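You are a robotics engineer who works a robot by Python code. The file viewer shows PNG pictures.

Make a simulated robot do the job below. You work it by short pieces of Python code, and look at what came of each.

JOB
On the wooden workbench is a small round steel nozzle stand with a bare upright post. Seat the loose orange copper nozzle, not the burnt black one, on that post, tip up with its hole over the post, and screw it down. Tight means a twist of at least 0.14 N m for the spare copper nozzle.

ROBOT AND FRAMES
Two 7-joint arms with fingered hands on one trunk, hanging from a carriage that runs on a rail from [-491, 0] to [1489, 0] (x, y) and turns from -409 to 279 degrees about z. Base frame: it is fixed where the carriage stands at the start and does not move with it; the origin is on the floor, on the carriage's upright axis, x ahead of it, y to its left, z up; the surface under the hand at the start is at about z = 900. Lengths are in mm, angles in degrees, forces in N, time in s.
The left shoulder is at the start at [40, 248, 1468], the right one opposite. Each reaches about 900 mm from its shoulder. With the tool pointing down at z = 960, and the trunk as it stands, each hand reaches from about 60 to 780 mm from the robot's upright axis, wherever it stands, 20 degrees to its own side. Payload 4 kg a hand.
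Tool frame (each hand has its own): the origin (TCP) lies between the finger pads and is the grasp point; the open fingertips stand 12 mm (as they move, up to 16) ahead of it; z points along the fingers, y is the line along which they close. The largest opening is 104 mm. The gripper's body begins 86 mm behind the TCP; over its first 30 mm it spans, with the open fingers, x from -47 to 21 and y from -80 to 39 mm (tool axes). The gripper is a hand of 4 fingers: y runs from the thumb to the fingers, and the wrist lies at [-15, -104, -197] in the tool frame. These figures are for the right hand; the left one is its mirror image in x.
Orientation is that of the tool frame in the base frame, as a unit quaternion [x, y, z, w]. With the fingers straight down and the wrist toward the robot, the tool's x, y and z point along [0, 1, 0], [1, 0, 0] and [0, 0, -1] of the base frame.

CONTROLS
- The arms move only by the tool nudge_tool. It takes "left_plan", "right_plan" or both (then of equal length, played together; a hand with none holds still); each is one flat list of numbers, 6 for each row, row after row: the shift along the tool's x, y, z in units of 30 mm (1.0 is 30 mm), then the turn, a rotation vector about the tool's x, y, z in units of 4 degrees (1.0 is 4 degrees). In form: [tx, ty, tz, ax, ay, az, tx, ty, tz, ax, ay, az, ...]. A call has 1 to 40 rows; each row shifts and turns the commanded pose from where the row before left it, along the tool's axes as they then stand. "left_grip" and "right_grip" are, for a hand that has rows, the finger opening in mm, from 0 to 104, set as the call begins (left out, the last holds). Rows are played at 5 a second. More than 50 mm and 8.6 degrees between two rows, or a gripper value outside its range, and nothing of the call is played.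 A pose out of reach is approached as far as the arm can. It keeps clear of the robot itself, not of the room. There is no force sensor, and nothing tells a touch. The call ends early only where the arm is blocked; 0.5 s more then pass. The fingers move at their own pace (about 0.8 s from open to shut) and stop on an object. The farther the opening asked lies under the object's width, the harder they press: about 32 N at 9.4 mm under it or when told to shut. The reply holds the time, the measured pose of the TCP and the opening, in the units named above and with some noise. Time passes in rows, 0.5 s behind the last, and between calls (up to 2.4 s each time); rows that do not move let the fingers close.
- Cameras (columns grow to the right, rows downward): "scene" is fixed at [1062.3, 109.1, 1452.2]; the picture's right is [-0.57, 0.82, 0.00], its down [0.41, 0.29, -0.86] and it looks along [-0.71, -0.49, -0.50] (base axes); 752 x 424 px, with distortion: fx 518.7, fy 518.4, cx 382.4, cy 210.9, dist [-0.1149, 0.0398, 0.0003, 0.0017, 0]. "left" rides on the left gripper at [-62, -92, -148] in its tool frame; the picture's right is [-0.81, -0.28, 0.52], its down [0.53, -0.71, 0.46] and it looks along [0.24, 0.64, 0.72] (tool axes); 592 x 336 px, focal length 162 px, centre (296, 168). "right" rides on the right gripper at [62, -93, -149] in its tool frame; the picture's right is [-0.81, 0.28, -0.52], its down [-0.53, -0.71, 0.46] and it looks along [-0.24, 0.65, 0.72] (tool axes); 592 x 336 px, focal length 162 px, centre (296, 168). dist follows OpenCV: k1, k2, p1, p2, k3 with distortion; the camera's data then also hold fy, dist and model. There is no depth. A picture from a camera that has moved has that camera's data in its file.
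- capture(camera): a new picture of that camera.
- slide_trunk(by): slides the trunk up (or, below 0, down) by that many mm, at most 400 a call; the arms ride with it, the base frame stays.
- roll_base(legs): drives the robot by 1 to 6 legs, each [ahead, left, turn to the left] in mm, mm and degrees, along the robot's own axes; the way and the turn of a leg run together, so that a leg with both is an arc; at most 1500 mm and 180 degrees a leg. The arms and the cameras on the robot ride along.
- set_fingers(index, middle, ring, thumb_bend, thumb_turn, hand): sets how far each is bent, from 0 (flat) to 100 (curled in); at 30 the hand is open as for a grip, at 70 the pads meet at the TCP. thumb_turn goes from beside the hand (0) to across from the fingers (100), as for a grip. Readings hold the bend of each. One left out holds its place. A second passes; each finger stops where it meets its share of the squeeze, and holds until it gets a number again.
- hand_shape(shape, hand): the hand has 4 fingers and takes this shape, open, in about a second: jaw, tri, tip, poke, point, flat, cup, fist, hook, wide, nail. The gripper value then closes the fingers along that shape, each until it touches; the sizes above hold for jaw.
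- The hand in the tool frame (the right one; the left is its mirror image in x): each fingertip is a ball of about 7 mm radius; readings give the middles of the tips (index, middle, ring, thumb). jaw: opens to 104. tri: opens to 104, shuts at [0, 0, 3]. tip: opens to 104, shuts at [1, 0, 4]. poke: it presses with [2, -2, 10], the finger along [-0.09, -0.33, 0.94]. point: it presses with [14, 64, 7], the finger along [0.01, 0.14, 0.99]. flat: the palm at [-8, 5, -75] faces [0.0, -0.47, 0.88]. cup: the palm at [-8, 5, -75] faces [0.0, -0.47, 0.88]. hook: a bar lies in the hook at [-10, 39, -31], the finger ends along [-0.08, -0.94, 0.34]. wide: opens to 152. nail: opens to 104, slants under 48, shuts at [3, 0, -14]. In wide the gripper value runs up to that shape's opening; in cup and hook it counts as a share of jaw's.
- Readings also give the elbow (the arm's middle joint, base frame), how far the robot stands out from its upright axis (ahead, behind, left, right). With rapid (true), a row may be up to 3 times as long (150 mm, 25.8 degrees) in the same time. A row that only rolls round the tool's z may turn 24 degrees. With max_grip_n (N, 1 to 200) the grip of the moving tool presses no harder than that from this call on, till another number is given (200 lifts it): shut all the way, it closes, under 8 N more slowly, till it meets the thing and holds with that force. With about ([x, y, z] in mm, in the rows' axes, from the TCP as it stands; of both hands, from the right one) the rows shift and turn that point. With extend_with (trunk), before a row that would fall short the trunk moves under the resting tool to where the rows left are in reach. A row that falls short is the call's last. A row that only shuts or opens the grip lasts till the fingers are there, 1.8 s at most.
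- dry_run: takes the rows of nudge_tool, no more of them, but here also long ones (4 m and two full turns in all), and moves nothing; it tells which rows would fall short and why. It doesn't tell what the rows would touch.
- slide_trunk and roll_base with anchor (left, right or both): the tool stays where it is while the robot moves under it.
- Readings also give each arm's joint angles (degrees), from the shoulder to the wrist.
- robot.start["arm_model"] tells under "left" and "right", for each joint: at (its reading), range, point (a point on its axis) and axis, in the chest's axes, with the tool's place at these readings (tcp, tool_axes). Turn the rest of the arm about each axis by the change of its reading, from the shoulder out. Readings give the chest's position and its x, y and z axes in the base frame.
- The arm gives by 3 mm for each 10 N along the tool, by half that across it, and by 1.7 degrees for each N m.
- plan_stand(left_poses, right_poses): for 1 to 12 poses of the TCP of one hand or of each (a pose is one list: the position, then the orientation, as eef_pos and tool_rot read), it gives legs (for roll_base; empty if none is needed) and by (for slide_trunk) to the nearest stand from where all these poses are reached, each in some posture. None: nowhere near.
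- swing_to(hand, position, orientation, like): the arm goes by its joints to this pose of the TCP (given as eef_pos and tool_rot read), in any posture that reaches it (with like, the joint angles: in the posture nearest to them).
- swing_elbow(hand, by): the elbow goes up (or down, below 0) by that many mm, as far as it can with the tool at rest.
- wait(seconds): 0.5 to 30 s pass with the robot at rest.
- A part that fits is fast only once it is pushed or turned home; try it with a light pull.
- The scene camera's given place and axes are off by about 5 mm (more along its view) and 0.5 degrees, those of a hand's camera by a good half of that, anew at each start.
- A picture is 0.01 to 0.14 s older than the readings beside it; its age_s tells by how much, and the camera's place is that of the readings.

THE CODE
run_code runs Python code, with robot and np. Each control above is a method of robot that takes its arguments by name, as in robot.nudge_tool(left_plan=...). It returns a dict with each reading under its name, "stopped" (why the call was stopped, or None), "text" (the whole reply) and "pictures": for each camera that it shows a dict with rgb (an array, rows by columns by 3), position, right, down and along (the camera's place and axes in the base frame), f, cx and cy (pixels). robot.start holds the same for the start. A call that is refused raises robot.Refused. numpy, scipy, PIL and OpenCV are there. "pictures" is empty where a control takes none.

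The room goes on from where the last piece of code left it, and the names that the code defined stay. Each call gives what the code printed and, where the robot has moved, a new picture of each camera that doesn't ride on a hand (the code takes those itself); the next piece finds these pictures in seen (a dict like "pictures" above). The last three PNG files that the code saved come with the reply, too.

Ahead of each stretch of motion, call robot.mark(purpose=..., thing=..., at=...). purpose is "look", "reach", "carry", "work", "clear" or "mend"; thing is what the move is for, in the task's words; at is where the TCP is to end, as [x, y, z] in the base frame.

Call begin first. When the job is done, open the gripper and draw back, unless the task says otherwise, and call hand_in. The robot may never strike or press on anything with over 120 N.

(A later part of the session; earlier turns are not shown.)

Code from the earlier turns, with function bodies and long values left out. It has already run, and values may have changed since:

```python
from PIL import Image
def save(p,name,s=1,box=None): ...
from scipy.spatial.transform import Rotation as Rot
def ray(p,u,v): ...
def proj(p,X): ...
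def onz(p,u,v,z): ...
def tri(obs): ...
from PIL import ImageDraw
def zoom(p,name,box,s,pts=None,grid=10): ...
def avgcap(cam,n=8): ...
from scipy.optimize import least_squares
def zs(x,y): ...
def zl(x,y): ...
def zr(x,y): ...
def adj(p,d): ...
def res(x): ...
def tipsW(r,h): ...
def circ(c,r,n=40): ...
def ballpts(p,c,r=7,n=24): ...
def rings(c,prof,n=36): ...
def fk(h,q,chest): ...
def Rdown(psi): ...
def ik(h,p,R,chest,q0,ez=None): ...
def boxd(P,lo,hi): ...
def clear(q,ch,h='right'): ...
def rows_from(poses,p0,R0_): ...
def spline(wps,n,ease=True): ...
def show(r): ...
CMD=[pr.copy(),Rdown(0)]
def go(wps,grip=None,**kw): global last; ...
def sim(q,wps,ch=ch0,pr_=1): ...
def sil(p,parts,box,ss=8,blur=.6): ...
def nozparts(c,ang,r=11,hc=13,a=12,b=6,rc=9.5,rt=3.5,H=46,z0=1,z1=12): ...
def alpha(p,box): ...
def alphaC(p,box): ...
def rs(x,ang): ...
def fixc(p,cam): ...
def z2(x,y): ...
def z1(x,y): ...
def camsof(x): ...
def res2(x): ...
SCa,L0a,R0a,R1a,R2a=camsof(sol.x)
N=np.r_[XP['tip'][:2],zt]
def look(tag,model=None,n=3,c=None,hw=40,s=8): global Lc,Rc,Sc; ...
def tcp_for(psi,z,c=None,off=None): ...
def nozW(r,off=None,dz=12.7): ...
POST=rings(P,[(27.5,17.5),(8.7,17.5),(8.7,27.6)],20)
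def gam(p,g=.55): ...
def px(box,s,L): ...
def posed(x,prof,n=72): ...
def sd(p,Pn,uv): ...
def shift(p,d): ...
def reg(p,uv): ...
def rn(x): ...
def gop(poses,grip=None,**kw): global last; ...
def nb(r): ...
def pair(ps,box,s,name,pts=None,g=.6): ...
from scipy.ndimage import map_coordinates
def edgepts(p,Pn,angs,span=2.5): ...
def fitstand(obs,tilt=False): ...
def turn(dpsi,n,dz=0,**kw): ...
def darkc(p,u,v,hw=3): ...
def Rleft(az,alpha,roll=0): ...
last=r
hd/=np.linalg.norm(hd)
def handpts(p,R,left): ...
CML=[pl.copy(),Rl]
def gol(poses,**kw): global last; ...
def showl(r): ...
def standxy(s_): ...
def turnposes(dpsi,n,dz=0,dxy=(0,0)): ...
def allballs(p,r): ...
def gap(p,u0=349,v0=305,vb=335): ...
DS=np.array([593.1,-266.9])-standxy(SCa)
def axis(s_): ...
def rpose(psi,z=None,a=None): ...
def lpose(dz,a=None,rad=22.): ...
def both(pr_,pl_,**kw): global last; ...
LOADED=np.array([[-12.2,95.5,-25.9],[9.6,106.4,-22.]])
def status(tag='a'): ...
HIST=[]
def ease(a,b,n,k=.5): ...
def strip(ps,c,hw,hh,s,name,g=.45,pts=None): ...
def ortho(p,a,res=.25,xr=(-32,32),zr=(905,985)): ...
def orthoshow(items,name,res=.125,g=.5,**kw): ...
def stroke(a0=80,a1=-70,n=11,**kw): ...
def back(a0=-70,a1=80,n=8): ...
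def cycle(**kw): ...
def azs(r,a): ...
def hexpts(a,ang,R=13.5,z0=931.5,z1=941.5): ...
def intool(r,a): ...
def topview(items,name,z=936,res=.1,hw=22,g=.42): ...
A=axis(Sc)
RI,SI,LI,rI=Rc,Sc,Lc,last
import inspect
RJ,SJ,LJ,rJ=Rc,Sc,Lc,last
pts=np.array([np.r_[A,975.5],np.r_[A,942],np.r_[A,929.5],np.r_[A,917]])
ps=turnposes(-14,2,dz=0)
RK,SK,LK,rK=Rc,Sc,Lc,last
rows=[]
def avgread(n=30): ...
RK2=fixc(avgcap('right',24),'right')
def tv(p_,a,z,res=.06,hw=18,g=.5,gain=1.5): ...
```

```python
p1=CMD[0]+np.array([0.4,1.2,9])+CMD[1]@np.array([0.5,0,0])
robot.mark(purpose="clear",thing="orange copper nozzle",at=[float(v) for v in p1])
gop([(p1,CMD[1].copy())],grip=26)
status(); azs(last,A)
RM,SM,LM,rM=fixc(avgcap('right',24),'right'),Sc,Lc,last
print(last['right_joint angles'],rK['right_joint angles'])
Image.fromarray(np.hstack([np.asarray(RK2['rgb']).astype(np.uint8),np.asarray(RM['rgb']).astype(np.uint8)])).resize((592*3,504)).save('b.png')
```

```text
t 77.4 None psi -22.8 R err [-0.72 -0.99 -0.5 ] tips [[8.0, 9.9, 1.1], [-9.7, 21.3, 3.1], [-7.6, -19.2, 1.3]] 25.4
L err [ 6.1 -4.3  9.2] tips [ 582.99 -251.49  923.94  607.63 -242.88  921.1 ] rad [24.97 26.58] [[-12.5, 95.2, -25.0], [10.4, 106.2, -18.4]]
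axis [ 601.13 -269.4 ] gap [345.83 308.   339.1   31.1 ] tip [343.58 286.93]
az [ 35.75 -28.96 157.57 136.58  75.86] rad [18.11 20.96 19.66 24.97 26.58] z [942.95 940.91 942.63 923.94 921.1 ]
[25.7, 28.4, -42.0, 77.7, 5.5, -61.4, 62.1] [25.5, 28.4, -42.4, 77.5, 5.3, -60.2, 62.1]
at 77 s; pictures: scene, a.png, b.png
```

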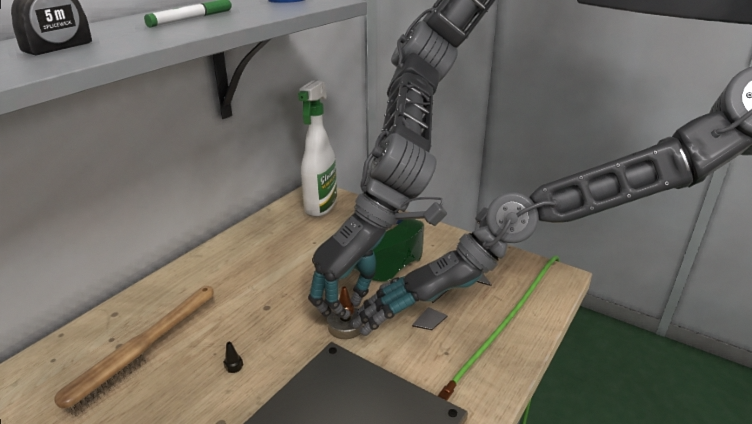

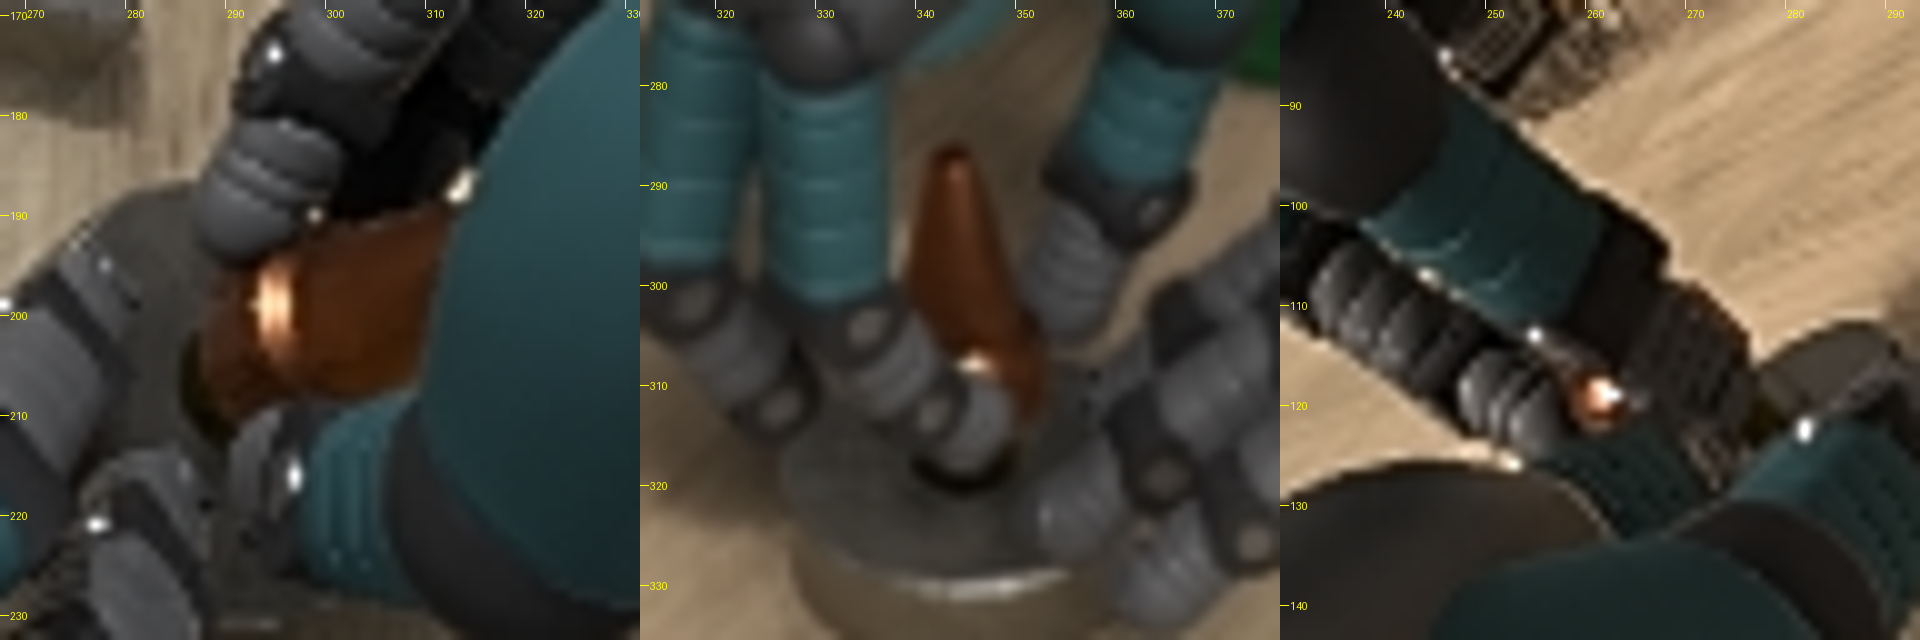

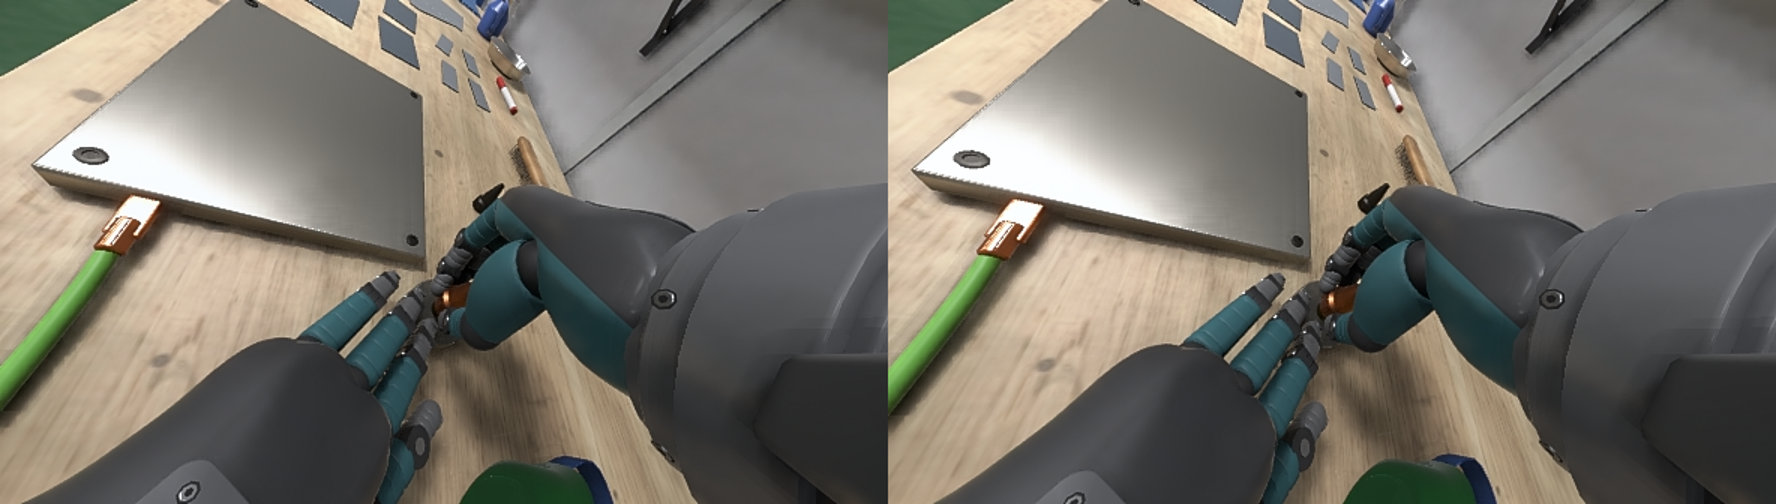

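```python
import cv2
def relpose(p0,p1,mask_poly=None,show_=None):
    g0=cv2.cvtColor(np.clip(p0['rgbf'],0,255).astype(np.uint8),cv2.COLOR_RGB2GRAY);g1=cv2.cvtColor(np.clip(p1['rgbf'],0,255).astype(np.uint8),cv2.COLOR_RGB2GRAY)
    m=np.zeros_like(g0)
    for pl in mask_poly: cv2.fillPoly(m,[np.array(pl,np.int32)],255)
    c=cv2.goodFeaturesToTrack(g0,400,0.002,5,mask=m,blockSize=5)
    c1,st,er=cv2.calcOpticalFlowPyrLK(g0,g1,c,None,winSize=(13,13),maxLevel=2)
    cb,st2,_=cv2.calcOpticalFlowPyrLK(g1,g0,c1,None,winSize=(13,13),maxLevel=2)
    ok=(st[:,0]>0)&(np.linalg.norm(cb-c,axis=2)[:,0]<.15);u0=c[ok,0];u1=c1[ok,0]
    X=np.array([onz(p0,u,v,899) if False else None for u,v in u0])
    Rc0=np.c_[p0['right'],p0['down'],p0['along']];d=(Rc0@np.c_[(u0[:,0]-p0['cx'])/p0['f'],(u0[:,1]-p0['cy'])/p0['f'],np.ones(len(u0))].T).T
    pos=np.array(p0['position']);X=pos+d*((899-pos[2])/d[:,2])[:,None]
    onpl=(X[:,0]>655)&(X[:,1]>-270)&(u0[:,0]>20)&(u0[:,0]<285)&(u0[:,1]>25+0*u0[:,0])&(u0[:,1]<110+(u0[:,0]-20)*.235)
    X[onpl]=(pos+d*((915-pos[2])/d[:,2])[:,None])[onpl]
    def f_(x):
        R_=Rot.from_rotvec(np.radians(x[:3])).as_matrix()@Rc0;Y=(X-pos-x[3:])@R_
        return (np.c_[Y[:,0]/Y[:,2]*p0['f']+p0['cx'],Y[:,1]/Y[:,2]*p0['f']+p0['cy']]-u1).ravel()
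    s=least_squares(f_,np.zeros(6),loss='cauchy',f_scale=.15)
    print(len(u0),'rot',np.round(s.x[:3],3),'t',np.round(s.x[3:],2),'med res',np.median(np.abs(s.fun)))
    return s.x
polys=[[(0,70),(150,0),(320,0),(365,110),(315,115),(285,165),(230,185),(185,215),(130,230),(10,330),(0,330)],[(300,245),(350,240),(400,285),(420,335),(410,335),(390,295),(340,298),(300,325)]]
x=relpose(RK2,RM,polys)
for r_ in (rI,rJ,rK,rM):print(r_['right_tool_rot'],Rot.from_quat(r_['right_tool_rot']).as_euler('zyx',degrees=True))
print(Rot.from_matrix(Rot.from_quat(rM['right_tool_rot']).as_matrix()@Rot.from_quat(rK['right_tool_rot']).as_matrix().T).as_rotvec(degrees=True))
print(last['text'])
```

```text
228 rot [-0.18  0.41 -0.61] t [ 2.46 -0.13  2.93] med res 0.1745261346518987
[0.631, 0.776, 0.002, 0.003] [-101.77    0.41  179.96]
[0.758, 0.652, 0.005, 0.002] [ -81.4     0.58 -179.8 ]
[0.83, 0.558, 0.004, 0.001] [ -67.83    0.44 -179.84]
[0.833, 0.553, 0.002, 0.0] [ -67.16    0.19 -179.87]
[-0.03  0.25 -0.67]
time: 77.4
left_eef_pos: [528.5, -176.2, 889.2]
left_tool_rot: [0.919, 0.386, 0.071, 0.035]
left_gripper_width: 95.8
left_shape: flat
left_bend: [0.0, 0.0, 0.0, 71.0, 0.0]
left_fingertips: [[-12.5, 95.2, -25.0], [10.4, 106.2, -18.4], [33.1, 97.6, -24.0], [-40.5, 56.0, -47.0]]
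left_joint angles: [41.4, -9.4, -82.3, 42.6, 12.4, -27.6, 35.5]
left_elbow: [251.8, 166.7, 1235.1]
right_eef_pos: [603.6, -261.6, 944.0]
right_tool_rot: [0.833, 0.553, 0.002, 0.0]
right_gripper_width: 25.4
right_shape: tri
right_bend: [70.0, 60.0, 100.0, 58.0, 100.0]
right_fingertips: [[8.0, 9.9, 1.1], [-9.7, 21.3, 3.1], [-24.8, -3.3, -66.0], [-7.6, -19.2, 1.3]]
right_joint angles: [25.7, 28.4, -42.0, 77.7, 5.5, -61.4, 62.1]
right_elbow: [189.2, -384.3, 1211.9]
right joints allow a turn about the tool's z of: [80.0, -110.0]
trunk travel left (down, up): [-590.0, 173.0]
robot x, y, heading: [0.5, -3.1, 0.0]
stands out: [659.0, 94.0, 313.0, 467.0]
chest position: [-0.2, 0.3, 1467.8]
chest axes: [[1.0, 0.0, 0.0015], [0.0, 1.0, -0.0001], [-0.0015, 0.0001, 1.0]]
at 77 s; pictures: none, as the robot has not moved
```

```python
print('LOADED',LOADED)
for R_,S_,L_,r_ in HIST[:3]: print(r_['time'],r_['left_fingertips'],r_['left_eef_pos'])
Rl=Rot.from_quat(last['left_tool_rot']).as_matrix()
print('rot err',Rot.from_matrix(Rl@CML[1].T).as_rotvec(degrees=True))
ft=np.array(last['left_fingertips'])
print('now',tipsW(last,'left'));print('at cmd',CML[0]+ft@CML[1].T)
x0,y0,z0=CMD[0]
wr=[[x0,y0,z0+10,-23],[x0,y0,z0+30,-23],[x0-1,y0,z0+55,-22],[x0-8,y0,z0+82,-19],[x0-22,y0-2,z0+106,-15],[x0-40,y0-5,z0+125,-10],[x0-56,y0-8,z0+138,-6],[x0-66,y0-10,z0+145,-3],[x0-70,y0-11,z0+148,-2]]
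q=sim(np.array(last['right_joint angles'],float),wr)
print(hd)
```

```text
LOADED [[-12.2  95.5 -25.9]
 [  9.6 106.4 -22. ]]
35.6 [[-12.2, 95.7, -24.8], [11.1, 106.1, -20.5], [33.1, 97.6, -24.0], [-40.5, 56.0, -47.0]] [524.1, -175.8, 891.0]
38.1 [[-12.2, 95.7, -24.8], [9.5, 106.1, -18.9], [33.1, 97.6, -24.0], [-40.5, 56.0, -47.0]] [523.9, -175.8, 891.0]
41.1 [[-12.0, 95.8, -25.2], [11.6, 105.7, -18.7], [33.1, 97.6, -24.0], [-40.5, 56.0, -47.0]] [523.7, -176.1, 891.0]
rot err [-2.05 -2.    0.62]
now [[ 582.99 -251.49  923.94]
 [ 607.63 -242.88  921.1 ]
 [ 616.39 -220.59  927.96]
 [ 532.53 -243.86  938.09]]
at cmd [[ 577.19 -248.94  910.1 ]
 [ 601.81 -240.49  906.71]
 [ 611.07 -218.56  914.04]
 [ 527.35 -241.32  926.28]]
   [ 604.32 -260.61  954.5   -23.  ] [ 26.  29. -42.  79.   6. -63.  62.] 0.0 [ 190. -385. 1214.] {'shelf': 87, 'bottle': 100, 'visor': 17, 'wall': 205}
   [ 604.32 -260.61  974.5   -23.  ] [ 27.  30. -41.  82.   7. -66.  61.] 0.0 [ 190. -391. 1218.] {'shelf': 77, 'bottle': 98, 'visor': 18, 'wall': 199}
   [ 603.32 -260.61  999.5   -22.  ] [ 27.  31. -40.  86.   9. -68.  59.] 0.0 [ 190. -400. 1223.] {'shelf': 64, 'bottle': 94, 'visor': 31, 'wall': 190}
   [ 596.32 -260.61 1026.5   -19.  ] [ 27.  34. -40.  92.  12. -70.  57.] 0.0 [ 186. -415. 1230.] {'shelf': 50, 'bottle': 90, 'visor': 51, 'wall': 175}
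   [ 582.32 -262.61 1050.5   -15.  ] [ 26.  38. -39.  98.  16. -72.  53.] 0.0 [ 176. -434. 1239.] {'shelf': 33, 'bottle': 87, 'visor': 72, 'wall': 156}
   [ 564.32 -265.61 1069.5   -10.  ] [ 24.  43. -38. 104.  20. -71.  50.] 0.0 [ 164. -455. 1250.] {'shelf': 18, 'bottle': 90, 'visor': 91, 'wall': 135}
   [ 548.32 -268.61 1082.5    -6.  ] [ 22.  47. -36. 108.  24. -70.  47.] 0.0 [ 152. -472. 1260.] {'shelf': 9, 'bottle': 93, 'visor': 104, 'wall': 118}
   [ 538.32 -270.61 1089.5    -3.  ] [ 21.  49. -36. 111.  27. -69.  45.] 0.0 [ 145. -482. 1268.] {'shelf': 3, 'bottle': 98, 'visor': 111, 'wall': 108}
   [ 534.32 -271.61 1092.5    -2.  ] [ 21.  50. -35. 112.  28. -69.  45.] 0.0 [ 142. -486. 1271.] {'shelf': 0, 'bottle': 100, 'visor': 114, 'wall': 104}
[ 0.7  -0.71  0.  ]
at 77 s; pictures: none, as the robot has not moved
```

```python
wr=[[x0,y0,z0+10,-23],[x0,y0,z0+30,-23],[x0-1,y0,z0+54,-23],[x0-4,y0,z0+78,-23.5],[x0-10,y0+1,z0+98,-24],[x0-17,y0+2,z0+114,-25],[x0-24,y0+3,z0+125,-26],[x0-29,y0+4,z0+132,-26.7],[x0-31,y0+4.5,z0+135,-27]]
q=sim(np.array(last['right_joint angles'],float),wr)
pr_=[(np.array(w[:3]),Rdown(w[3])) for w in wr]
dl=[(0,0,0),(2.3,-1.1,6),(5,-2.4,16),(1,1.5,30),(-14,16,50),(-34,36,70),(-53,55,87),(-66,68,98),(-71,73,102)]
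pl_=[(CML[0]+np.array(d),CML[1].copy()) for d in dl]
print(robot.dry_run(right_plan=rows_from(pr_,*CMD),left_plan=rows_from(pl_,*CML))['text'])
```

```text
[ 604.32 -260.61  954.5   -23.  ] [ 26.  29. -42.  79.   6. -63.  62.] 0.0 [ 190. -385. 1214.] {'shelf': 87, 'bottle': 100, 'visor': 17, 'wall': 205}
   [ 604.32 -260.61  974.5   -23.  ] [ 27.  30. -41.  82.   7. -66.  61.] 0.0 [ 190. -391. 1218.] {'shelf': 77, 'bottle': 98, 'visor': 18, 'wall': 199}
   [ 603.32 -260.61  998.5   -23.  ] [ 27.  31. -40.  86.   9. -69.  60.] 0.0 [ 190. -398. 1222.] {'shelf': 66, 'bottle': 95, 'visor': 30, 'wall': 192}
   [ 600.32 -260.61 1022.5   -23.5 ] [ 27.  32. -39.  90.  10. -73.  60.] 0.0 [ 190. -405. 1226.] {'shelf': 56, 'bottle': 94, 'visor': 49, 'wall': 185}
   [ 594.32 -259.61 1042.5   -24.  ] [ 27.  33. -39.  93.  10. -76.  60.] 0.0 [ 189. -410. 1229.] {'shelf': 49, 'bottle': 93, 'visor': 66, 'wall': 180}
   [ 587.32 -258.61 1058.5   -25.  ] [ 27.  34. -38.  97.  11. -79.  61.] 0.0 [ 187. -414. 1231.] {'shelf': 44, 'bottle': 93, 'visor': 81, 'wall': 176}
   [ 580.32 -257.61 1069.5   -26.  ] [ 27.  35. -38.  99.  11. -82.  62.] 0.0 [ 186. -417. 1231.] {'shelf': 42, 'bottle': 94, 'visor': 91, 'wall': 173}
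   [ 575.32 -256.61 1076.5   -26.7 ] [ 26.  35. -37. 101.  10. -83.  63.] 0.0 [ 184. -418. 1232.] {'shelf': 41, 'bottle': 94, 'visor': 98, 'wall': 172}
   [ 573.32 -256.11 1079.5   -27.  ] [ 26.  35. -37. 102.  10. -84.  63.] 0.0 [ 184. -419. 1232.] {'shelf': 40, 'bottle': 94, 'visor': 101, 'wall': 171}
every row is in reach
left fingertips at the last pose, as now bent (base frame): [[507.0, -177.0, 1012.0], [530.0, -168.0, 1009.0], [539.0, -146.0, 1016.0], [456.0, -169.0, 1028.0]]
right fingertips at the last pose, as now bent (base frame): [[585.0, -255.0, 1078.0], [588.0, -275.0, 1076.0], [558.0, -278.0, 1145.0], [552.0, -256.0, 1078.0]]
at 77 s; pictures: scene
```

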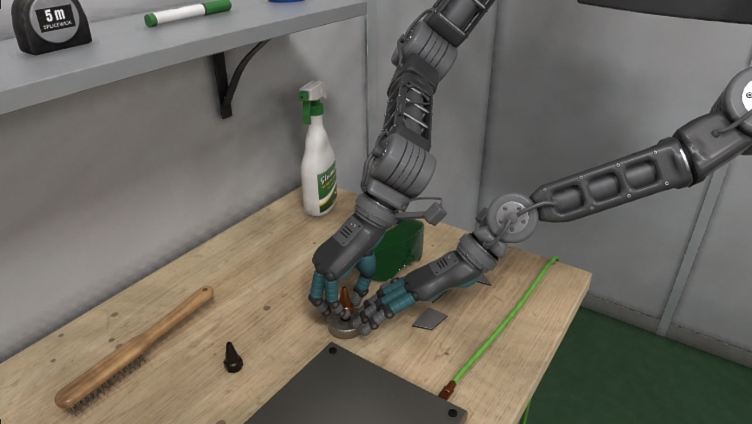

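```python
robot.mark(purpose="clear",thing="orange copper nozzle and nozzle stand",at=[float(v) for v in pr_[-1][0]])
both(pr_,pl_,right_grip=46)
print(last['text'])
look('a',None,n=12,hw=32,s=10,c=np.r_[A,942])
print('axis',axis(Sc))
orthoshow([(Sc,A),(Lc,A),(Rc,A)],'b.png')
```

```text
time: 80.3
left_eef_pos: [449.9, -99.7, 983.7]
left_tool_rot: [0.923, 0.381, 0.062, 0.011]
left_gripper_width: 95.8
left_shape: flat
left_bend: [0.0, 0.0, 0.0, 71.0, 0.0]
left_fingertips: [[-12.4, 96.2, -23.1], [11.3, 106.0, -19.6], [33.1, 97.6, -24.0], [-40.8, 56.1, -47.9]]
left_joint angles: [41.7, 16.4, -83.3, 92.3, 13.5, -53.3, 39.9]
left_elbow: [255.1, 309.5, 1231.0]
right_eef_pos: [571.8, -255.4, 1080.0]
right_tool_rot: [0.853, 0.523, -0.002, 0.0]
right_gripper_width: 46.3
right_shape: tri
right_bend: [52.0, 52.0, 95.0, 51.0, 100.0]
right_fingertips: [[8.5, 30.8, 4.2], [-7.8, 30.7, 4.6], [-24.9, -6.6, -56.0], [0.0, -32.2, 3.6]]
right_joint angles: [26.3, 35.1, -37.1, 101.8, 10.7, -84.6, 63.1]
right_elbow: [184.3, -420.3, 1230.8]
left joints allow a turn about the tool's z of: [140.0, -80.0]
right joints allow a turn about the tool's z of: [160.0, -220.0]
trunk travel left (down, up): [-590.0, 173.0]
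robot x, y, heading: [0.4, -3.1, 0.0]
stands out: [631.0, 94.0, 375.0, 502.0]
chest position: [-0.3, 0.0, 1468.0]
chest axes: [[1.0, 0.0, 0.0001], [0.0, 1.0, 0.0], [-0.0001, 0.0, 1.0]]
axis [ 601.21 -269.12]
at 80 s; pictures: scene, a.png, b.png
```

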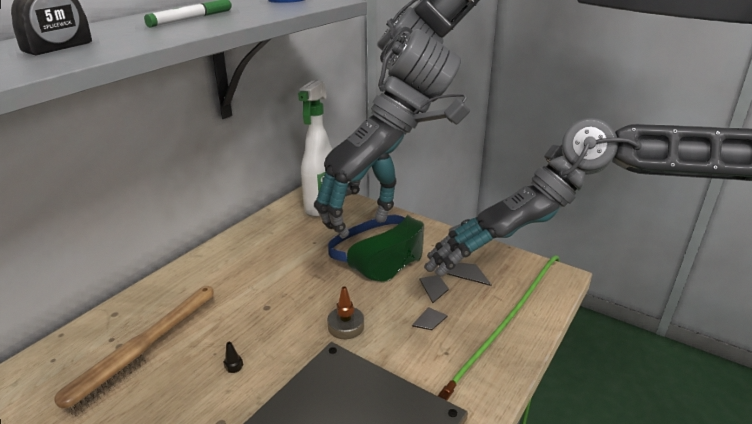

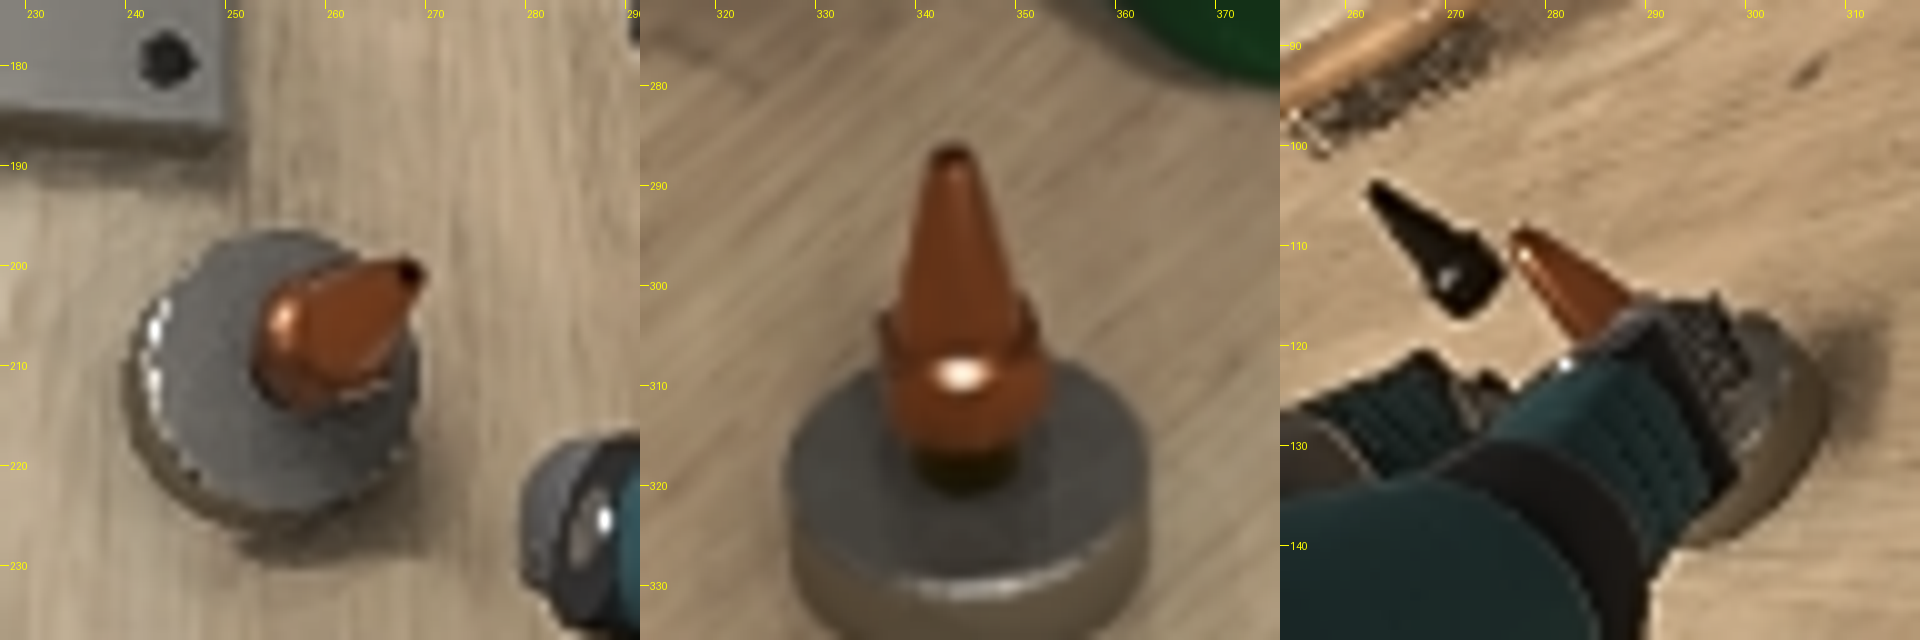

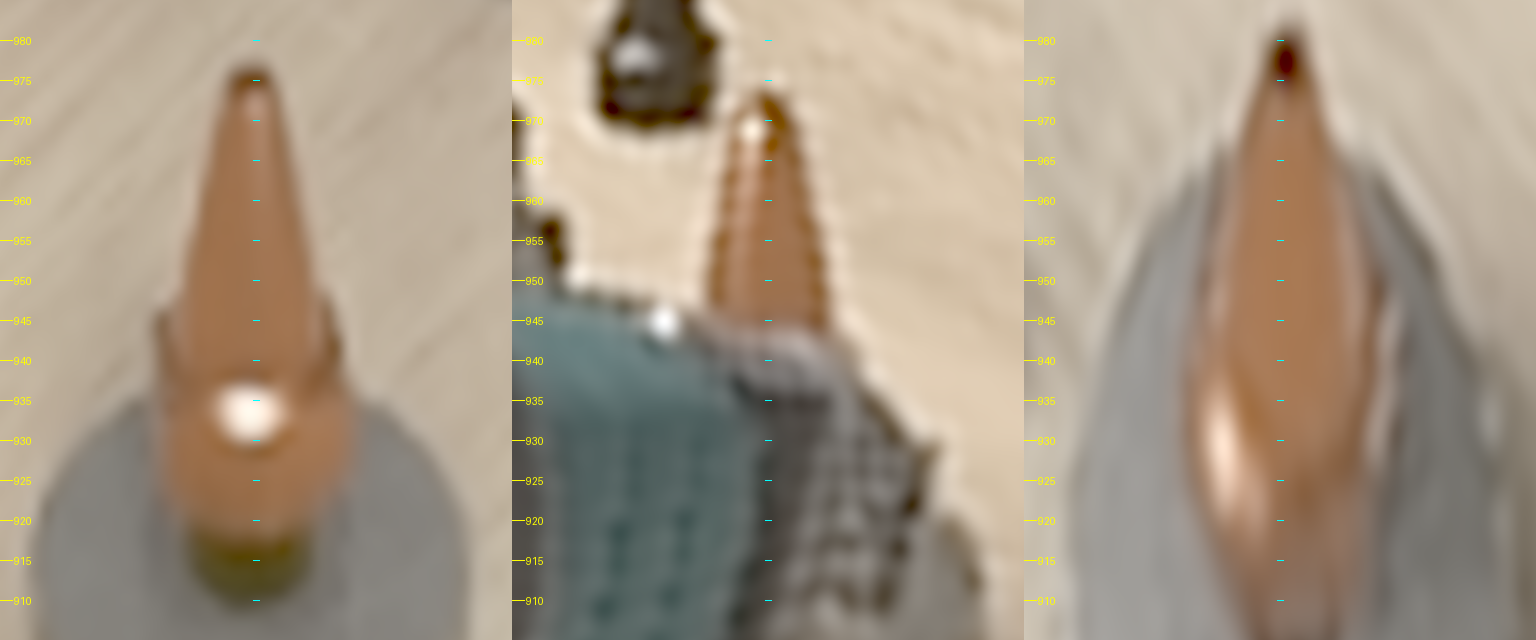

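```python
S0=robot.start['pictures']['scene']
a0=np.asarray(S0['rgb']).astype(float);a1=np.asarray(Sc['rgb']).astype(float)
d=np.clip(np.abs(a0-a1).mean(-1)*5,0,255)
Image.fromarray(np.vstack([np.hstack([a0,a1]),np.hstack([np.repeat(d[...,None],3,-1),0*a0])]).astype(np.uint8)).save('a.png')
o=[]
for p_ in (S0,Sc):
    q=dict(p_);q['rgb']=(np.clip(np.asarray(p_['rgb'])/255,0,1)**.6*255)
    zoom(q,'/tmp/t.bmp',(318,276,378,342),12);o.append(np.array(Image.open('/tmp/t.bmp')))
Image.fromarray(np.hstack(o)).save('b.png')
```

```text
at 80 s; pictures: a.png, b.png
```

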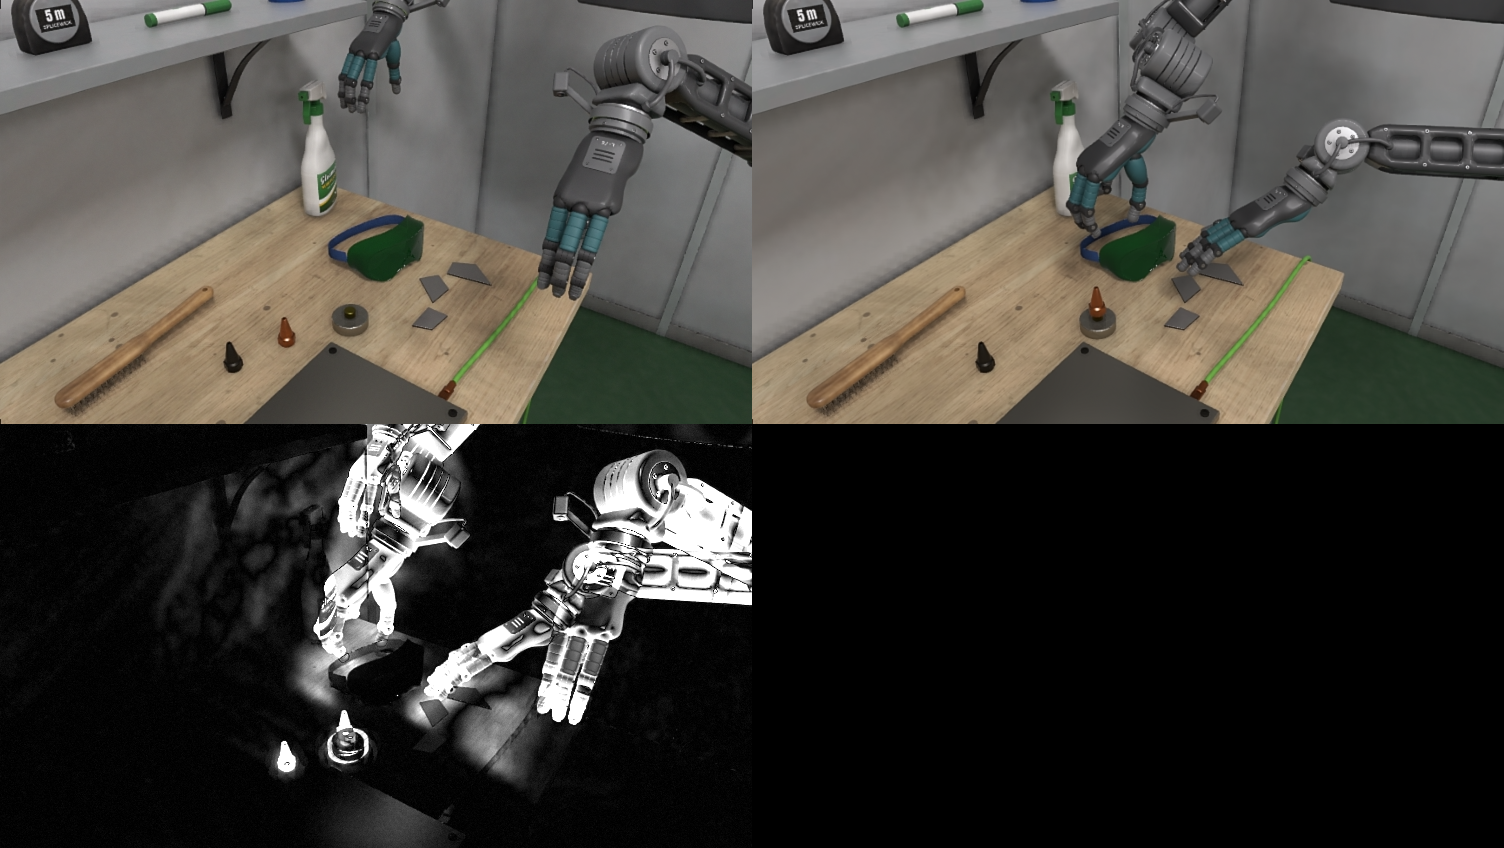

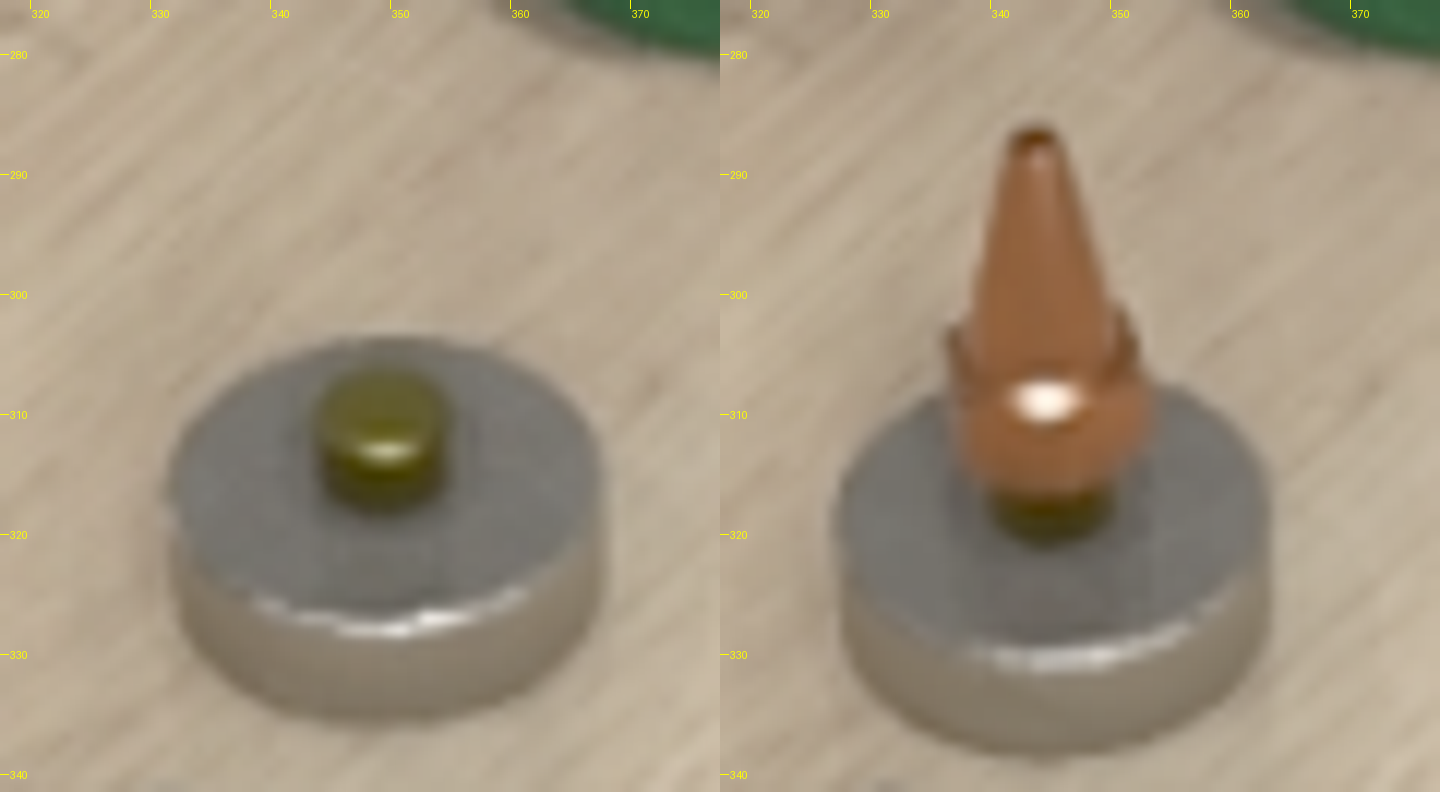

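```python
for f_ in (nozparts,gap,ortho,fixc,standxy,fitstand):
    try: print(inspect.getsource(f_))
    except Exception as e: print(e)
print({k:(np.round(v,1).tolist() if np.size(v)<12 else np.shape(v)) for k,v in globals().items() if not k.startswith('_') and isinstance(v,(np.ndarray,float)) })
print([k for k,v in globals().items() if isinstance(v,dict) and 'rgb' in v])
for R_,S_,L_,r_ in HIST: print(r_['time'],np.round(gap(S_,349,308,339),2),np.round(axis(S_),1))
```

```text
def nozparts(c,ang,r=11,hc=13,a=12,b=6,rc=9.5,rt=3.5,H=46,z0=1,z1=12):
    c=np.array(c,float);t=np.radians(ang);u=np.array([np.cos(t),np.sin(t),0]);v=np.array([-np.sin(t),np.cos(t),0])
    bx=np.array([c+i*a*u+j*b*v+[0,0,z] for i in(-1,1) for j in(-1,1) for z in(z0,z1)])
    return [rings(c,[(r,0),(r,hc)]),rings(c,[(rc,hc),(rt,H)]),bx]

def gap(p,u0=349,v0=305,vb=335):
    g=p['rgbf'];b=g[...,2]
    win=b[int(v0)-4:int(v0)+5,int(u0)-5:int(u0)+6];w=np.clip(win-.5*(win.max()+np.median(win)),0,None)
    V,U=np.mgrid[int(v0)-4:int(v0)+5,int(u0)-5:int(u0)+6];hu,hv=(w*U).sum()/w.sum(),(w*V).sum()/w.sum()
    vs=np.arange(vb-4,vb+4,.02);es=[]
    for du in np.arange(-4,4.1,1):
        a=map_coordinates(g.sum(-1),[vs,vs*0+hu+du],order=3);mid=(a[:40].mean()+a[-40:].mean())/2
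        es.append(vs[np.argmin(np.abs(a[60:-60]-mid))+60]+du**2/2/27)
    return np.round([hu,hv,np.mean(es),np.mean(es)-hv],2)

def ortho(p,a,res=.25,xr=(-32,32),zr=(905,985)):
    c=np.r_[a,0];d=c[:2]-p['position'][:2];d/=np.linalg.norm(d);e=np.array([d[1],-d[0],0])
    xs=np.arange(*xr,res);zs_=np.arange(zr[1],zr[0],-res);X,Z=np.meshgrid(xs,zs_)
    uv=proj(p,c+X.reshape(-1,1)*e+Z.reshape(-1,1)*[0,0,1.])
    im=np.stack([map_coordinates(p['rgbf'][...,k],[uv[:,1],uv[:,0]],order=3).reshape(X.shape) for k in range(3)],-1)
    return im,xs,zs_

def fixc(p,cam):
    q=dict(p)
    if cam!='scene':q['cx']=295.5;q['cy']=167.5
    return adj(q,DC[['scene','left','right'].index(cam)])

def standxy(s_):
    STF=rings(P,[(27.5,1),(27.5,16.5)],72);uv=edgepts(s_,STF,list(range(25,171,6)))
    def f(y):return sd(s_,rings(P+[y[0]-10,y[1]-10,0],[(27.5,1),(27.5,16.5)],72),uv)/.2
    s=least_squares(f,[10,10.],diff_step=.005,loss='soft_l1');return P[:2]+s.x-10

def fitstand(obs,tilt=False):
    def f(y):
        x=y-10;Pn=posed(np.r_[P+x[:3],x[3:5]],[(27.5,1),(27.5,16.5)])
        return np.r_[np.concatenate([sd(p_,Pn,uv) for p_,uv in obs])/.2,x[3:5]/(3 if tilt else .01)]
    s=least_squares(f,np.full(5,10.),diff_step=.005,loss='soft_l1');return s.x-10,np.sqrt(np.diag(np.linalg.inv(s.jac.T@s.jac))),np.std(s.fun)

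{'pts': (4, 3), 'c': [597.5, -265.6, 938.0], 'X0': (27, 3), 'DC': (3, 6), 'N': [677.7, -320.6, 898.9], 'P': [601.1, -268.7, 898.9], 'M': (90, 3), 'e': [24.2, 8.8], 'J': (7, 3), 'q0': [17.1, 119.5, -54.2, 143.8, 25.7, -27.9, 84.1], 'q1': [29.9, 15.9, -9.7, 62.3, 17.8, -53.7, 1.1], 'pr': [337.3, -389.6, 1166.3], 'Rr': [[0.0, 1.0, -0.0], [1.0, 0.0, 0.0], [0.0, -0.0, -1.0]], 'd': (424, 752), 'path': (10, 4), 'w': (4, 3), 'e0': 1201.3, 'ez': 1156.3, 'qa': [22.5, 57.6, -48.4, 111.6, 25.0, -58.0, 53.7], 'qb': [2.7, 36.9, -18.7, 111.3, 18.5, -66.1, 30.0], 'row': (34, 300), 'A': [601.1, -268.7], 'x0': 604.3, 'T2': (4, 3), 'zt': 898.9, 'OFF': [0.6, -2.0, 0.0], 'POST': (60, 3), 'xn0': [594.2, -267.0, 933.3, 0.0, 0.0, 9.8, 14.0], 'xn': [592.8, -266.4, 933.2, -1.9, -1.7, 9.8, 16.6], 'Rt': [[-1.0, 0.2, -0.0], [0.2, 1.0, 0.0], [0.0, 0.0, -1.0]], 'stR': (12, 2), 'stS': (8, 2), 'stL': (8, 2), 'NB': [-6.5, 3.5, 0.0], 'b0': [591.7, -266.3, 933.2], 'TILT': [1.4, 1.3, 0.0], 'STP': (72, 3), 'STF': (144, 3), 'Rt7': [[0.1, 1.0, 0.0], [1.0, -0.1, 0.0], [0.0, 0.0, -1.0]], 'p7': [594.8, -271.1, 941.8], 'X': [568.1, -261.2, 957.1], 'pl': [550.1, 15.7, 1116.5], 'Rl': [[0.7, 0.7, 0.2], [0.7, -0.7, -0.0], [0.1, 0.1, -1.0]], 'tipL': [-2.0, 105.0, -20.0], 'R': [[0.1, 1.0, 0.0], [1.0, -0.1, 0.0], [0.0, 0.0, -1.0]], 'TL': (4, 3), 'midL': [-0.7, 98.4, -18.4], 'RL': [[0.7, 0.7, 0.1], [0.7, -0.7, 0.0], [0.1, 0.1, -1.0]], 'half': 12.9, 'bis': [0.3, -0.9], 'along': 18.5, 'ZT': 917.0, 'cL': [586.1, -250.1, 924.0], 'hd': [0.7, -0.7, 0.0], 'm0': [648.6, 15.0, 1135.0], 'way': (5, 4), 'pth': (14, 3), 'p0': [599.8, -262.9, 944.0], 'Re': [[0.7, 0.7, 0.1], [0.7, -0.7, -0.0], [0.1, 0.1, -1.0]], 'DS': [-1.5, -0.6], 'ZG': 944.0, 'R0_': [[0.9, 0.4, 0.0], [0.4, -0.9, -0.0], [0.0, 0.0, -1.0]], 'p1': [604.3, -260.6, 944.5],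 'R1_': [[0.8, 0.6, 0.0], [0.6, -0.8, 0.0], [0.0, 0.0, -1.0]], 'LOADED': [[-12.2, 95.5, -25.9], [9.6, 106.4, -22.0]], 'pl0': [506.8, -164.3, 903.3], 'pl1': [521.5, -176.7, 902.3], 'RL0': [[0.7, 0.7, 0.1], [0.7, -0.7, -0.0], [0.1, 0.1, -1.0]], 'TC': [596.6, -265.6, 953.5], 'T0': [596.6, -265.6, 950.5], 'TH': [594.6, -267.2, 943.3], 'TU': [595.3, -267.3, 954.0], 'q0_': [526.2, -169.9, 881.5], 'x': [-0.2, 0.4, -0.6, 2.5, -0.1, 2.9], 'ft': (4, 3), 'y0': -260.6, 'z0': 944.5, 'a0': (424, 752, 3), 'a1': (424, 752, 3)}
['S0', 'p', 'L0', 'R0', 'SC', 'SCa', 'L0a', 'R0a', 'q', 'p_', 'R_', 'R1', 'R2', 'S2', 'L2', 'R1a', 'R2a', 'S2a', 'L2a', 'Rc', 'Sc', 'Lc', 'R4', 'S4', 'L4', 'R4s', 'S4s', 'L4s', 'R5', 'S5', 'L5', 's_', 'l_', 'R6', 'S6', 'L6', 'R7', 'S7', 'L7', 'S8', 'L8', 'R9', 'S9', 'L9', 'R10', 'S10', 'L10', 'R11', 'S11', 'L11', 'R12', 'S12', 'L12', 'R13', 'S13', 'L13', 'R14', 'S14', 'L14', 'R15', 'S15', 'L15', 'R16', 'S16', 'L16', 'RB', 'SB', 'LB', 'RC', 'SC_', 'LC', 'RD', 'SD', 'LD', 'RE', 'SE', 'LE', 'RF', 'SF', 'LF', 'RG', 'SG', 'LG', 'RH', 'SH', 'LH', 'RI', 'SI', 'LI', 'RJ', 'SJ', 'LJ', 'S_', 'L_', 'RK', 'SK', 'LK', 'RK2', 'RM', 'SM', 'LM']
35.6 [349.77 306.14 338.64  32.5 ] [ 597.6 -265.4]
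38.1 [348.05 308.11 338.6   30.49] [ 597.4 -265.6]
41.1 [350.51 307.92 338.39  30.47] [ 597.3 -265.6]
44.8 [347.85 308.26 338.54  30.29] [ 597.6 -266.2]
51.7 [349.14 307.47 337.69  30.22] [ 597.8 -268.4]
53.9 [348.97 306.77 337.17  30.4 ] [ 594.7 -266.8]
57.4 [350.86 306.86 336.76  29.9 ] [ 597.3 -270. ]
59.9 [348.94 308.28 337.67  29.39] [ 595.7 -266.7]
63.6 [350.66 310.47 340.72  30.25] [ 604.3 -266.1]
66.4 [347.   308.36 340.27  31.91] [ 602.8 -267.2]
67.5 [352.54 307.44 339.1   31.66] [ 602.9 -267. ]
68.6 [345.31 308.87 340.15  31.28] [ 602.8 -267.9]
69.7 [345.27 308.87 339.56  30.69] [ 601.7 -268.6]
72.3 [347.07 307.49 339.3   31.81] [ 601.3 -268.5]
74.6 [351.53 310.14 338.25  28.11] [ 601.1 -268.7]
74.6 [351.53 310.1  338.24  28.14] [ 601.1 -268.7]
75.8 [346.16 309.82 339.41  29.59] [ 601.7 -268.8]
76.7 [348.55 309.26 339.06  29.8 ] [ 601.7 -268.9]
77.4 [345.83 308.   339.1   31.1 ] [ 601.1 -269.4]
at 80 s; pictures: none, as the robot has not moved
```

```python
Sf=fixc(avgcap('scene',40),'scene');Af=axis(Sf);print(Af,'gap',gap(Sf,345,309,339),'tip',darkc(Sf,343.6,287,2.5))
print(POST.min(0),POST.max(0))
S0f=fixc(SCa,'scene') if 'rgbf' in SCa else None
print(SCa['position'],Sf['position'],S0f['position'])
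def o2(p_,a,z0_):
    im,xs,zs_=ortho(p_,a,.1,xr=(-30,30),zr=(z0_-15,z0_+65));I=Image.fromarray((np.clip(im/255,0,1)**.5*255).astype(np.uint8));d=ImageDraw.Draw(I)
    for z in range(-10,65,5):
        y=(zs_[0]-z-z0_)/.1;d.line([0,y,12,y],fill=(255,255,0));d.text((14,y-5),str(z),fill=(255,255,0));d.line([I.width/2-4,y,I.width/2+4,y],fill=(0,255,255))
    return np.array(I)
Image.fromarray(np.hstack([o2(S0f,N[:2],898.9),o2(Sf,Af-DS,929),o2(S0f,np.array([593.1,-266.9]),929)])).save('a.png')
def tipz(p_,a,u,v):
    t=darkc(p_,u,v,2.5);zs_=np.arange(930,990,.02);uv=proj(p_,np.c_[np.tile(a,(len(zs_),1)),zs_]);i=np.argmin(np.abs(uv[:,1]-t[1]));return t,zs_[i],uv[i,0]-t[0]
u,v=proj(S0f,np.r_[N[:2],945])[0];print('start tip',tipz(S0f,N[:2],u,v));print('now',tipz(Sf,Af-DS,343.6,287),tipz(Sf,Af,343.6,287))
```

```text
[ 601.19 -269.11] gap [344.75 308.83 339.18  30.35] tip (np.float64(343.5753536885083), np.float64(287.1445592178423))
[ 565.61 -294.36  916.42] [ 620.61 -239.36  926.52]
[1056.35  109.37 1450.78] [1056.35  109.37 1450.78] [1050.42  109.68 1449.34]
start tip ((np.float64(274.67921795637596), np.float64(321.9226288029699)), np.float64(937.0599999999936), np.float64(3.577389720940232))
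now ((np.float64(343.5753536885083), np.float64(287.1445592178423)), np.float64(976.0199999999581), np.float64(-0.02366563895782292)) ((np.float64(343.5753536885083), np.float64(287.1445592178423)), np.float64(974.7399999999593), np.float64(0.2984611602350924))
at 80 s; pictures: a.png
```

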